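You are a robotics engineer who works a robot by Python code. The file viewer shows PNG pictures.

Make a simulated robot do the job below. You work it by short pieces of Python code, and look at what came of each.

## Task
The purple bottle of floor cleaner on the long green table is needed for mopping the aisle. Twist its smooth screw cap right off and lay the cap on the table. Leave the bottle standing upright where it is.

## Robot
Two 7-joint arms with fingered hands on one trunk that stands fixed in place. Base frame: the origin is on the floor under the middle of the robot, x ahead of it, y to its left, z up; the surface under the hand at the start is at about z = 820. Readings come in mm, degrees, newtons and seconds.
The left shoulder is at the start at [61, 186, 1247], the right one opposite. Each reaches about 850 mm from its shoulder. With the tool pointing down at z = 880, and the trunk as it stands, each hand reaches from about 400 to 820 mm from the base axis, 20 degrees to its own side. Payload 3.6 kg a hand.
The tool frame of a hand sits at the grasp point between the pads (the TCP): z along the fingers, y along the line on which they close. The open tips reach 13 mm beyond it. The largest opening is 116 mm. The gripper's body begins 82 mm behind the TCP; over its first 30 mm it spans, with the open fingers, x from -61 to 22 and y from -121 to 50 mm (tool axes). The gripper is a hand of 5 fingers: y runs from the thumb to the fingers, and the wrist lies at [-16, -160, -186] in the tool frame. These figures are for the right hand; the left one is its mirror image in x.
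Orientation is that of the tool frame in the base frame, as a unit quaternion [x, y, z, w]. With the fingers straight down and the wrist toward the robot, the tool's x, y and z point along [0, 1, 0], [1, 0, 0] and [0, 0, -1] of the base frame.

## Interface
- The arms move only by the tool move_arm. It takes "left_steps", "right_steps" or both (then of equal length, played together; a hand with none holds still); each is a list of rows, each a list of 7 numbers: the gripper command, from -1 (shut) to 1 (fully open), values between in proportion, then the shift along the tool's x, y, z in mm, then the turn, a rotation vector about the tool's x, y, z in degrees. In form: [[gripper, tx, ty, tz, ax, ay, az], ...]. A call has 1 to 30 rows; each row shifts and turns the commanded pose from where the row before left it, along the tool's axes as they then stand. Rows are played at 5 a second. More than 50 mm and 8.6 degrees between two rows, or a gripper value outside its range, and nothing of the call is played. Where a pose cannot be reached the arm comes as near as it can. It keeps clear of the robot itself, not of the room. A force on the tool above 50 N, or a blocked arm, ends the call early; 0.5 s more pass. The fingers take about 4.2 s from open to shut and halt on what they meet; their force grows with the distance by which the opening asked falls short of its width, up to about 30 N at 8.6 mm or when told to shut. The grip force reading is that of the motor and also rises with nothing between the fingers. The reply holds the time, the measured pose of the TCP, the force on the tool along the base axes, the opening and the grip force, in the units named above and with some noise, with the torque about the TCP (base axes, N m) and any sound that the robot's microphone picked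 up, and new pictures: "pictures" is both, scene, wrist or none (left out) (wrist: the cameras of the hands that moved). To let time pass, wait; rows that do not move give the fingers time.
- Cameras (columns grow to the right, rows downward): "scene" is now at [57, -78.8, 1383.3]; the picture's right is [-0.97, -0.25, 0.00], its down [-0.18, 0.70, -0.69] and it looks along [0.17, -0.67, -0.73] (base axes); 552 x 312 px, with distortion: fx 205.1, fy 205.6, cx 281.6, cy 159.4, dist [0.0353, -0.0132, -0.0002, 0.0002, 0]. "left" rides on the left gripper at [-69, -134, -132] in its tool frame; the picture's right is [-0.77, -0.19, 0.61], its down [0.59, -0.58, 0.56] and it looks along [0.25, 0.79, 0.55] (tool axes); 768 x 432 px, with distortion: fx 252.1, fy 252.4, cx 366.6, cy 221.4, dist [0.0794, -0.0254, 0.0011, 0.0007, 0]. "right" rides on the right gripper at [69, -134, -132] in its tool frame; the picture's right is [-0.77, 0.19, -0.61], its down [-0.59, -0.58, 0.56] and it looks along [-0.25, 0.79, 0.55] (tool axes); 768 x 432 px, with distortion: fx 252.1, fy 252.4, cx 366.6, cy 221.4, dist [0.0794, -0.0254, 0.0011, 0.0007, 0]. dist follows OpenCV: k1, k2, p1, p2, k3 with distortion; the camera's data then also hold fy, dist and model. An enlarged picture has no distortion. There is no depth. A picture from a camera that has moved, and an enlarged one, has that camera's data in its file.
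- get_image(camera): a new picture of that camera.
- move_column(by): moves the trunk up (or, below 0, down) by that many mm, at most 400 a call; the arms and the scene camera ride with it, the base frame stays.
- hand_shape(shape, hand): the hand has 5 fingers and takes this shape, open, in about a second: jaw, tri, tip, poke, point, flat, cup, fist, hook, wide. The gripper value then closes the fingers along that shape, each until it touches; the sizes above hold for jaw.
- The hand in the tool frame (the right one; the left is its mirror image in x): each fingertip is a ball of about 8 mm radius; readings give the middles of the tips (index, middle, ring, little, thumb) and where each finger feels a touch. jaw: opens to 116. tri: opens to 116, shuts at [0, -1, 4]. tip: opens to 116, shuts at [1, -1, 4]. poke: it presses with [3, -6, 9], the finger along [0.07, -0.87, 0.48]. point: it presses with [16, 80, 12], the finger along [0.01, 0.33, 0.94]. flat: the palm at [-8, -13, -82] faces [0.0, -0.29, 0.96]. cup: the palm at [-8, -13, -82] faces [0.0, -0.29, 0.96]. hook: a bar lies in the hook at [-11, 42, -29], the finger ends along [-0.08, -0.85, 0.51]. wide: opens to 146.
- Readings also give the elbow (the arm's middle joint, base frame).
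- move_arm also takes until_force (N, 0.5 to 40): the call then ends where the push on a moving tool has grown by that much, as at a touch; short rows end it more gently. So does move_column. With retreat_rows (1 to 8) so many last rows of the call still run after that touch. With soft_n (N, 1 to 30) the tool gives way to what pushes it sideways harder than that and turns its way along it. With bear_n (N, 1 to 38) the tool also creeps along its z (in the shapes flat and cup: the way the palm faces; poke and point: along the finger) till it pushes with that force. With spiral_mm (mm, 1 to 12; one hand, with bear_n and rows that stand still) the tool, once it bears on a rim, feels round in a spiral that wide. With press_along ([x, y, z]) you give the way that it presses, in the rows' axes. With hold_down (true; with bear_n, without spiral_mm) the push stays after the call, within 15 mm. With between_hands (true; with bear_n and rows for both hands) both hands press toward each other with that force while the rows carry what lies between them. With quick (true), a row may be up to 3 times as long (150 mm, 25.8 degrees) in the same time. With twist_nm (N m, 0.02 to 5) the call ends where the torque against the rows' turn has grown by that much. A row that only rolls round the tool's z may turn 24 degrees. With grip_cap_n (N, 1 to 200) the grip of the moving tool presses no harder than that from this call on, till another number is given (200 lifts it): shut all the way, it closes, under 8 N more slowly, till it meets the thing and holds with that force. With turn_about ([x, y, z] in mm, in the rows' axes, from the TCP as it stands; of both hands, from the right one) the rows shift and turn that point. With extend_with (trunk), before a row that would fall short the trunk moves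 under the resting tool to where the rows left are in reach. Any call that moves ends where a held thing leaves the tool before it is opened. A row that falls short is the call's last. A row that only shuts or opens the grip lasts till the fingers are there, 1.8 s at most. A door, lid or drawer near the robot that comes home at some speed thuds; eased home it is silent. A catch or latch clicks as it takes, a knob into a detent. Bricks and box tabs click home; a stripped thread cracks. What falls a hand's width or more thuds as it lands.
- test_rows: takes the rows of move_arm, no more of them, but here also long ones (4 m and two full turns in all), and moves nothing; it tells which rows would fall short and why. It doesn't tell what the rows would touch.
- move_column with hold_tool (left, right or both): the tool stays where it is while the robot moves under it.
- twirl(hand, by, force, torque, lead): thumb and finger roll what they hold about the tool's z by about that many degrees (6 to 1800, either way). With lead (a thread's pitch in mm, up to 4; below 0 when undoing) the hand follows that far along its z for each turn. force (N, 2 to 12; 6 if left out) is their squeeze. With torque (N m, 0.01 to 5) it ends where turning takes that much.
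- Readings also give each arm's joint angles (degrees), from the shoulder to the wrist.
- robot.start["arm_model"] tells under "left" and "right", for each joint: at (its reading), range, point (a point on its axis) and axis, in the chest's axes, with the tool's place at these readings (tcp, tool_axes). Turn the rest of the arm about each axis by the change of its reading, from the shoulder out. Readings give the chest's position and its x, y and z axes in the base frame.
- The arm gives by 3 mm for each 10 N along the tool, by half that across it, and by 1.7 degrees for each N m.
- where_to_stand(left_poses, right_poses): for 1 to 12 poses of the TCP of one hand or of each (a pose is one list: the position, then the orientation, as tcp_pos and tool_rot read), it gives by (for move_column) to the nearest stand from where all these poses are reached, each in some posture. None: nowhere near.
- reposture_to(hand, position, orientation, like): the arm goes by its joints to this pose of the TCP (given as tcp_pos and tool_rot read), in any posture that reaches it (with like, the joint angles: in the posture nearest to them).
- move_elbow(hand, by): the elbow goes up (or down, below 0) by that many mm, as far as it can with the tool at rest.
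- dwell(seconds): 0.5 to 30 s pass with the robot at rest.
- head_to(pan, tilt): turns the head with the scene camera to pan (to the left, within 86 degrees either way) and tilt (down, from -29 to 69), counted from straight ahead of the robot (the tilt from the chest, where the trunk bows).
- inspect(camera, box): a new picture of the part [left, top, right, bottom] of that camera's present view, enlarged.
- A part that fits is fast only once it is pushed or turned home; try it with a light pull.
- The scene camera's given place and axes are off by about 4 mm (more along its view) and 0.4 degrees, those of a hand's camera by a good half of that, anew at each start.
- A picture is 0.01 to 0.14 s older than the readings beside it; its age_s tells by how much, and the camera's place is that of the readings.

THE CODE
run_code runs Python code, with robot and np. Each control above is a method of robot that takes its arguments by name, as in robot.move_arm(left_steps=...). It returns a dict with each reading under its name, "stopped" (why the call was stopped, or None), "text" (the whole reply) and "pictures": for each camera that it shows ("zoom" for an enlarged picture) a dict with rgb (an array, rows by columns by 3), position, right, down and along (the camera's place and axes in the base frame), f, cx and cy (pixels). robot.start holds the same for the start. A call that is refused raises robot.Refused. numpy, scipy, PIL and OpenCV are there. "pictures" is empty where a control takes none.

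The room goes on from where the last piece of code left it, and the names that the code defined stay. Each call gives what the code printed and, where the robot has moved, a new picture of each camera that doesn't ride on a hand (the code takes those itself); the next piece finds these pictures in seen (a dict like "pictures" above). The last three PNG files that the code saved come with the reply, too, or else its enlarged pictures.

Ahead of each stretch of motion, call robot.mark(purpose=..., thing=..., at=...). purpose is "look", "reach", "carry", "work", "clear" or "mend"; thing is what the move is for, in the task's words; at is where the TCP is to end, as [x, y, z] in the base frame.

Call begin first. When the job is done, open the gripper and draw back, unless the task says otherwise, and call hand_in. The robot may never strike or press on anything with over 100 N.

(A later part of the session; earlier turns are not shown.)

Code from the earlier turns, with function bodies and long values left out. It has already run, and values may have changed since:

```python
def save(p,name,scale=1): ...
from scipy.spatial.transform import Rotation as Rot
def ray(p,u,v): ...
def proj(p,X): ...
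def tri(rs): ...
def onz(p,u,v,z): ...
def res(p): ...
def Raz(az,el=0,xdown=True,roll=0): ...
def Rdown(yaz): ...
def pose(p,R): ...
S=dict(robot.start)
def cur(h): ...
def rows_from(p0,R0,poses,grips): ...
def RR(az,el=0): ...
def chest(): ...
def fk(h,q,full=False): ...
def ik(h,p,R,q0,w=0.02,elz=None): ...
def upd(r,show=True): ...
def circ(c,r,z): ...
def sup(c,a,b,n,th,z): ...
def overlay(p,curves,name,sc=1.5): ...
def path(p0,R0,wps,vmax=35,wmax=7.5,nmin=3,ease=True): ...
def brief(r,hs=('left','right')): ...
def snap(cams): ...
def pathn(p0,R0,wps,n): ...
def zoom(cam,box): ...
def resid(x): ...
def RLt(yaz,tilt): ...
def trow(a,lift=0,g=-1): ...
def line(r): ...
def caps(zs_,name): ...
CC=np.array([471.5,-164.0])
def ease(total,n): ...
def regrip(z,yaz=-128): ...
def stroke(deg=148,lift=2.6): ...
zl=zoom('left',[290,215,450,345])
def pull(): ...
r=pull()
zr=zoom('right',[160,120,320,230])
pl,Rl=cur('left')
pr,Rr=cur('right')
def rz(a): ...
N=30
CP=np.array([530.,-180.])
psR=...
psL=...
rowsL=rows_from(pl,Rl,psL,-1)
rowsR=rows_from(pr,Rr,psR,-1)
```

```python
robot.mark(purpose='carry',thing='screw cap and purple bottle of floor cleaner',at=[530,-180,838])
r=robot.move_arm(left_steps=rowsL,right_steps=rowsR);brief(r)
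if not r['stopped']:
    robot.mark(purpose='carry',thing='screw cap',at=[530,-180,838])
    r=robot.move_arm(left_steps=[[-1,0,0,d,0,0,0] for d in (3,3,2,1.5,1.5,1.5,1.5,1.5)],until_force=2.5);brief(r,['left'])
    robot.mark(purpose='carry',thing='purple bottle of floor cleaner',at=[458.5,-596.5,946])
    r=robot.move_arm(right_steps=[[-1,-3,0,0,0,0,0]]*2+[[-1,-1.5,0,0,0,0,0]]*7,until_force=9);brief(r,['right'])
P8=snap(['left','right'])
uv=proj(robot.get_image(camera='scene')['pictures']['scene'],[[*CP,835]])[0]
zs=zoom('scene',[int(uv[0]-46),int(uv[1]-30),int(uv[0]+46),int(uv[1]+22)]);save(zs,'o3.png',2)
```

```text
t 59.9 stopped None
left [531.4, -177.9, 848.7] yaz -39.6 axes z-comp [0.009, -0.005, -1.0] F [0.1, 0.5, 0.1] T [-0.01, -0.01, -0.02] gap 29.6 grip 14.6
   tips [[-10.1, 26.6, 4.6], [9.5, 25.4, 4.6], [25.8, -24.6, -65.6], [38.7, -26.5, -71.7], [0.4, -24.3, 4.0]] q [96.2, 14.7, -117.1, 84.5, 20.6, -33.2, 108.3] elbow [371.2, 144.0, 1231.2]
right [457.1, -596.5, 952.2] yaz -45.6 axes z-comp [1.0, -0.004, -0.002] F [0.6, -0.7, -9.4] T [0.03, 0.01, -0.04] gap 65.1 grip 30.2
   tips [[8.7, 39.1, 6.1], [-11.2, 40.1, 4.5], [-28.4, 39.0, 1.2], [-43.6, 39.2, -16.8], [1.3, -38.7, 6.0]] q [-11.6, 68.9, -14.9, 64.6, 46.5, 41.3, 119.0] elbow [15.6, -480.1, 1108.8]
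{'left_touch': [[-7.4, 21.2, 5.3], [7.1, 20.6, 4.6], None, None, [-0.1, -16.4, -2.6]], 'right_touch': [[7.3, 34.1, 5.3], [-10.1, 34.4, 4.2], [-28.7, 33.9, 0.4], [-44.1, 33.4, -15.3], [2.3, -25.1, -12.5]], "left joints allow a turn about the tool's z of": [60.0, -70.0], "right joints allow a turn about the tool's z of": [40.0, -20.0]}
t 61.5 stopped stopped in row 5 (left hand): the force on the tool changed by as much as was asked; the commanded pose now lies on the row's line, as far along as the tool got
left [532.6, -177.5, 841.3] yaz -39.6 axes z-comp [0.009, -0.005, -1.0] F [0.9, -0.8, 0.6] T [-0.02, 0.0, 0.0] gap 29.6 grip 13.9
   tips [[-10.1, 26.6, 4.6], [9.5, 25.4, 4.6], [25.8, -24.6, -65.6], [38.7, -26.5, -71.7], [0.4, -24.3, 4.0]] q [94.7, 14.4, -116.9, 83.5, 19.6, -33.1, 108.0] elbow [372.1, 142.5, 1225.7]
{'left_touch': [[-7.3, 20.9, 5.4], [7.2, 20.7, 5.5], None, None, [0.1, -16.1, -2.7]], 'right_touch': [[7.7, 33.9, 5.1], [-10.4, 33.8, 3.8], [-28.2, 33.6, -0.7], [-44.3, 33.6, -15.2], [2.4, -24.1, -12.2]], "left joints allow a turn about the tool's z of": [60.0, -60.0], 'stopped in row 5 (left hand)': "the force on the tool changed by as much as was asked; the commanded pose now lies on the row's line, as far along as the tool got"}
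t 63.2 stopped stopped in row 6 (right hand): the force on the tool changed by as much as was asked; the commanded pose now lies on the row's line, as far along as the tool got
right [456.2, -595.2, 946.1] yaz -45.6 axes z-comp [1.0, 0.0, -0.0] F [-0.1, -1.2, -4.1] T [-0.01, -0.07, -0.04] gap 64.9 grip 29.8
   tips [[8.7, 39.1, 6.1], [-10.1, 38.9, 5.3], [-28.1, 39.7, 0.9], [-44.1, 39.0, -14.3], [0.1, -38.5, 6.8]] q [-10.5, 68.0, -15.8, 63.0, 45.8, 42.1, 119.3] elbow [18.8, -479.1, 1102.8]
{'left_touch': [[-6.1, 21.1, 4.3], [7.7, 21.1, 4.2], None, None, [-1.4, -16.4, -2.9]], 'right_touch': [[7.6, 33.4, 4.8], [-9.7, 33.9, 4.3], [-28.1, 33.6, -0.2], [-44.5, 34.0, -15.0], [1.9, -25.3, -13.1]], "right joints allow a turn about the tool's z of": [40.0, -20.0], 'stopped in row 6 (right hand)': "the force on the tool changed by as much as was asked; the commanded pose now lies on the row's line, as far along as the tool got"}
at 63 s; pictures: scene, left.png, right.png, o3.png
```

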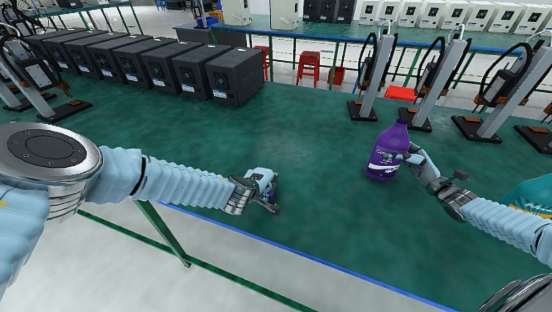

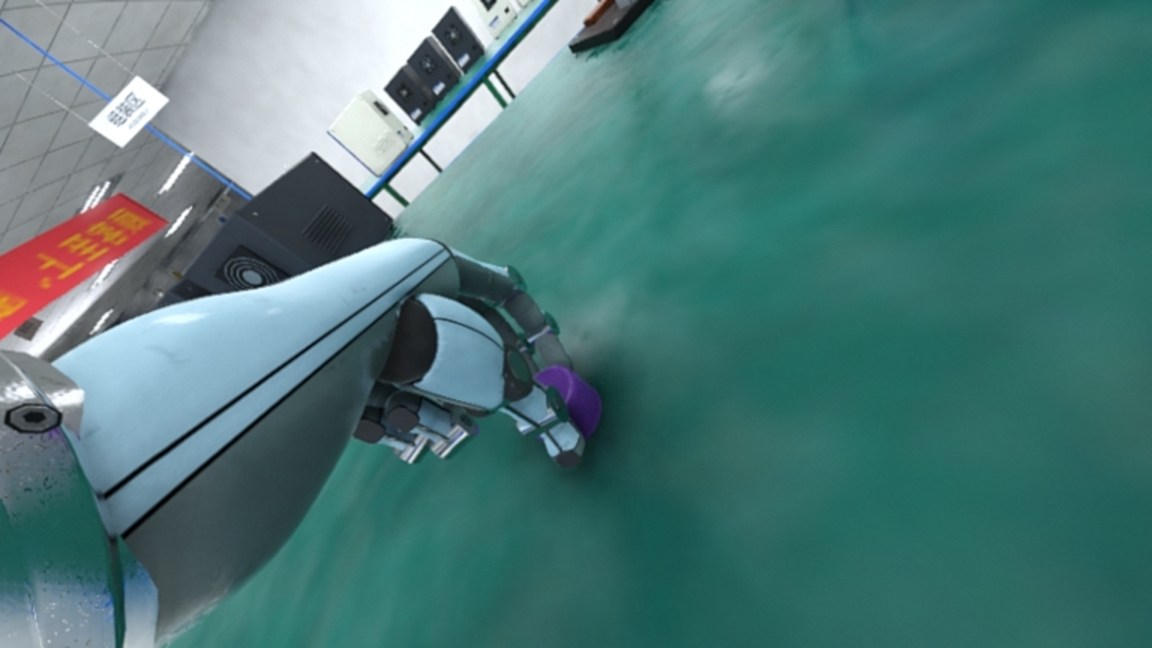

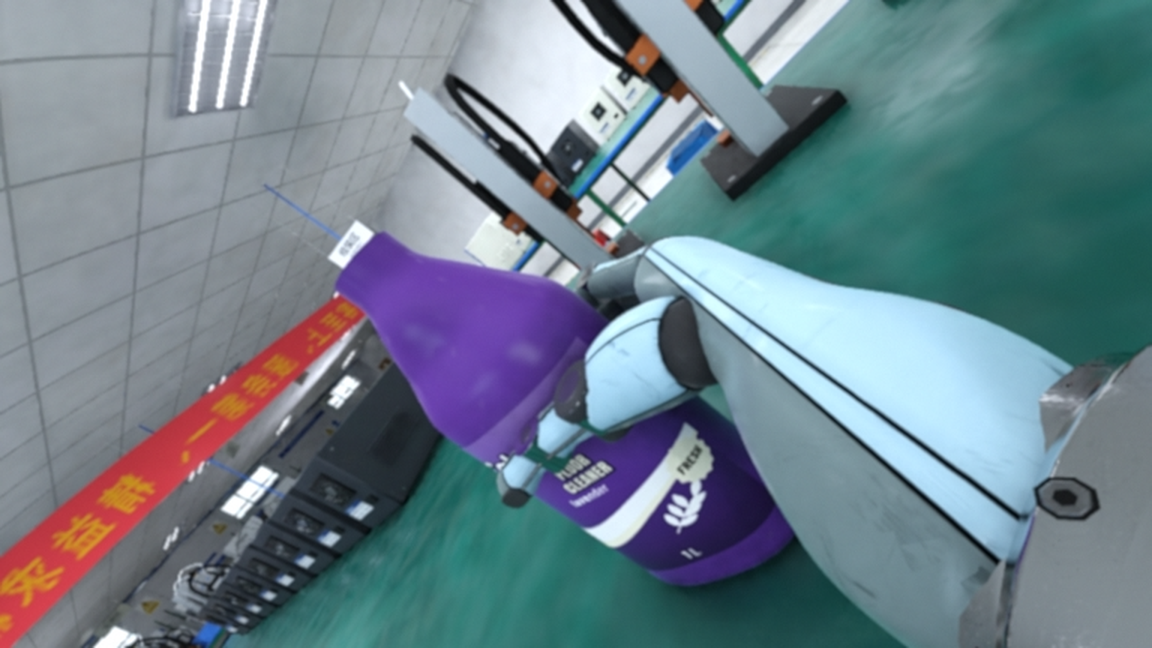

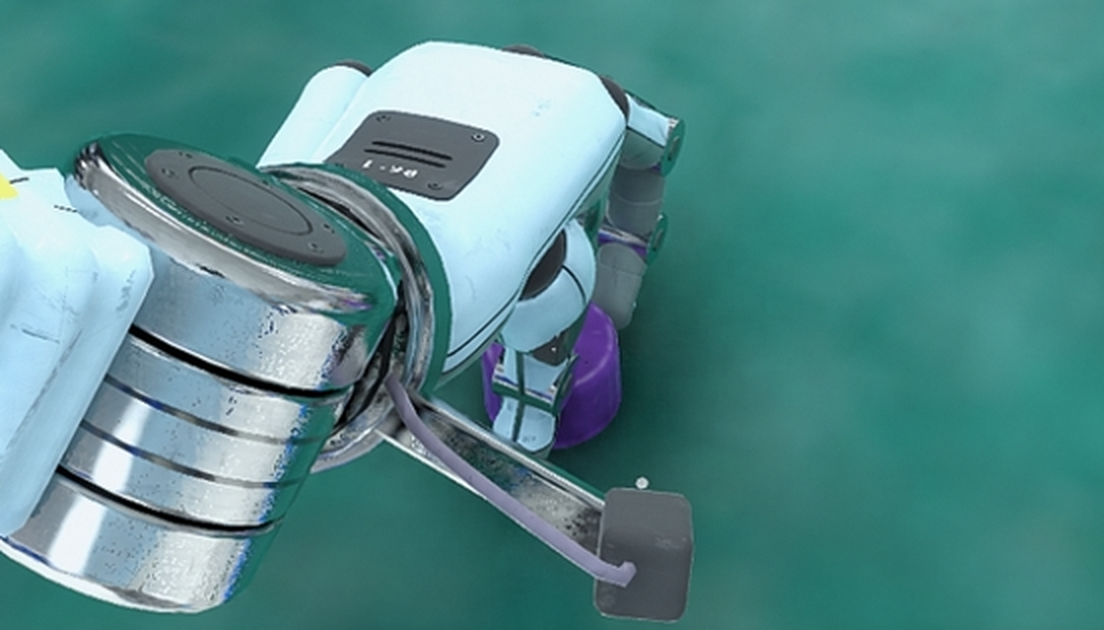

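```python
pl,Rl=cur('left');pr,Rr=cur('right')
N=14
psR=pathn(pr,Rr,[([449,-606,990],Rr),([442,-613,1080],Rr),([436,-608,1150],Rr),([410,-520,1185],rz(6)*Rr)],N)
psL=pathn(pl,Rl,[(pl+[0,0,50],Rl),([515,-120,1030],Rl)],N)
rowsR=rows_from(pr,Rr,psR,1);rowsL=rows_from(pl,Rl,psL,np.minimum(1,np.linspace(0.3,1.2,N)))
t=robot.test_rows(left_steps=rowsL,right_steps=rowsR)['text'];print(t)
robot.mark(purpose='clear',thing='screw cap and purple bottle of floor cleaner',at=[410,-520,1185])
r=robot.move_arm(left_steps=[[0.2,0,0,0,0,0,0]]*2,right_steps=[[1,-0.7,0,0,0,0,0],[1,0,0,0,0,0,0]]);brief(r)
if 'fall short' not in t and S['right_finger_gap']>100 and S['left_finger_gap']>50:
    r=robot.move_arm(left_steps=rowsL,right_steps=rowsR);brief(r)
sc=robot.get_image(camera='scene')['pictures']['scene']
uv=proj(sc,[[*CP,835]])[0]
zs=zoom('scene',[int(uv[0]-46),int(uv[1]-30),int(uv[0]+46),int(uv[1]+22)]);save(zs,'o1.png',2)
zb=zoom('scene',[335,105,552,245]);c=np.array([456.8,-600.1]);overlay(zb,[sup(c,49,32,2.5,45,824)],'o2.png',2)
```

```text
every row is in reach
left fingertips at the last pose, as now bent (base frame): [[528.0, -144.0, 1025.0], [541.0, -129.0, 1025.0], [512.0, -85.0, 1094.0], [518.0, -74.0, 1101.0], [496.0, -106.0, 1025.0]]
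right fingertips at the last pose, as now bent (base frame): [[444.0, -542.0, 1193.0], [444.0, -543.0, 1175.0], [442.0, -547.0, 1157.0], [431.0, -558.0, 1141.0], [384.0, -492.0, 1186.0]]
t 66.2 stopped None
left [531.4, -177.6, 841.6] yaz -39.6 axes z-comp [0.009, -0.005, -1.0] F [-0.9, 0.5, -0.9] T [0.01, -0.03, -0.03] gap 72.2 grip 0.0
   tips [[-9.7, 43.0, 4.4], [10.0, 42.2, 5.0], [25.4, -26.5, -50.7], [37.2, -28.4, -61.1], [-0.5, -43.8, 4.9]] q [94.7, 14.3, -116.9, 83.3, 19.7, -33.2, 108.0] elbow [372.5, 138.6, 1226.0]
right [455.6, -596.1, 946.2] yaz -45.6 axes z-comp [1.0, -0.001, 0.001] F [-0.1, 0.1, -0.1] T [0.01, 0.0, -0.02] gap 115.5 grip 0.0
   tips [[8.4, 65.7, 5.1], [-10.1, 65.8, 3.7], [-28.1, 66.1, 0.4], [-44.6, 65.5, -20.1], [0.1, -66.5, 4.1]] q [-10.3, 67.9, -15.9, 62.9, 45.7, 42.1, 119.4] elbow [20.0, -480.4, 1100.6]
{"left joints allow a turn about the tool's z of": [60.0, -60.0], "right joints allow a turn about the tool's z of": [40.0, -20.0]}
t 69.6 stopped None
left [515.4, -120.3, 1030.6] yaz -39.6 axes z-comp [0.009, -0.005, -1.0] F [-0.7, -1.0, -0.2] T [0.03, -0.01, 0.01] gap 115.8 grip 0.0
   tips [[-10.1, 65.2, 5.6], [8.5, 65.1, 5.2], [25.4, -26.5, -50.7], [37.2, -28.4, -61.1], [-0.5, -65.9, 3.9]] q [122.3, 34.8, -118.8, 109.7, 38.1, -29.3, 103.8] elbow [335.9, 206.2, 1404.2]
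right [409.9, -520.4, 1182.6] yaz -39.7 axes z-comp [1.0, -0.006, -0.002] F [-0.6, 0.6, 0.6] T [0.0, -0.02, 0.01] gap 115.5 grip 0.0
   tips [[8.4, 65.7, 5.1], [-10.1, 65.8, 3.7], [-28.1, 66.1, 0.4], [-44.6, 65.5, -20.1], [0.1, -66.5, 4.1]] q [-59.9, 73.7, 45.6, 106.8, 39.1, 18.7, 136.2] elbow [-100.5, -477.1, 1237.1]
{"left joints allow a turn about the tool's z of": [80.0, -80.0], "right joints allow a turn about the tool's z of": [0.0, -90.0]}
at 70 s; pictures: scene, o1.png, o2.png
```

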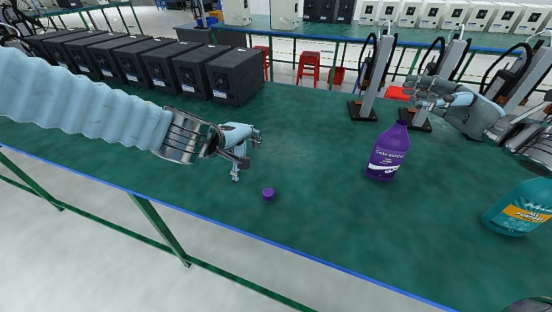

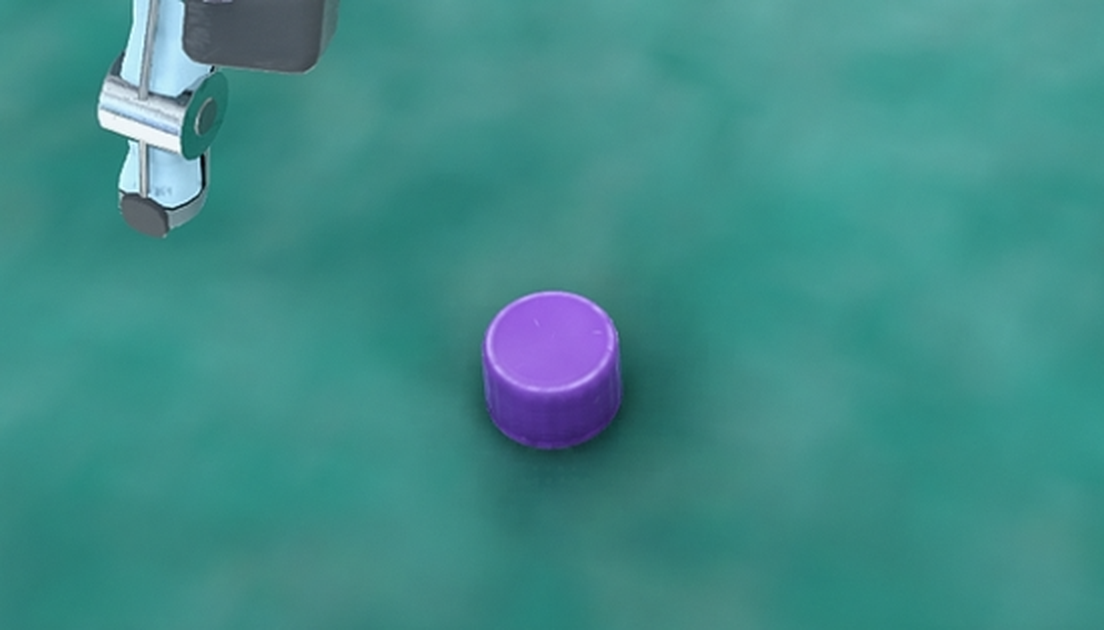

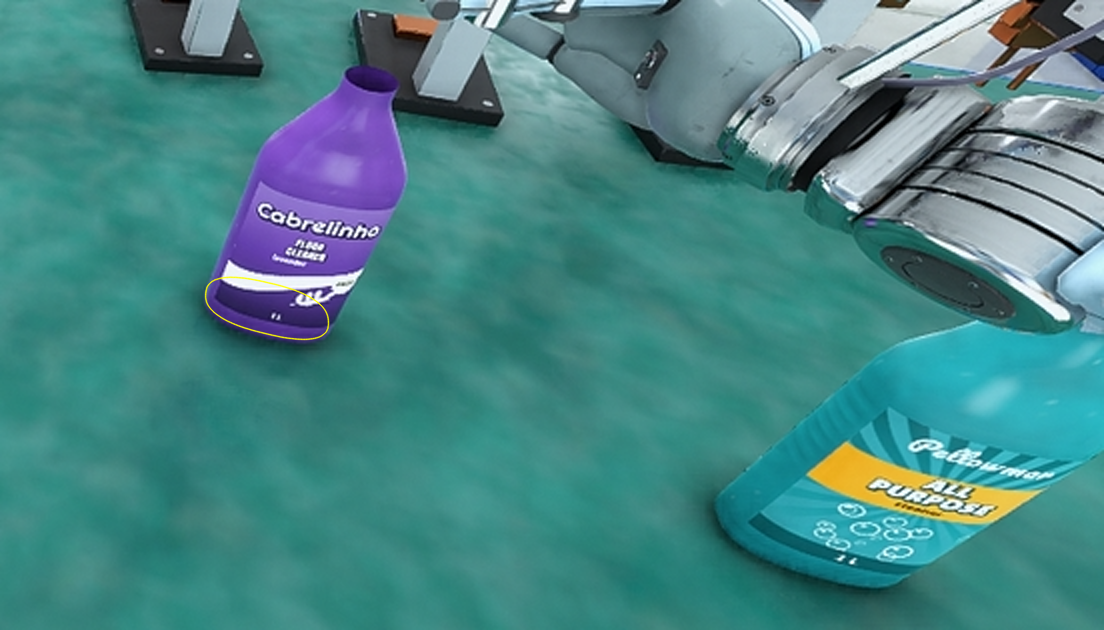

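Request:
hand_in()

```text
Handed in.
```

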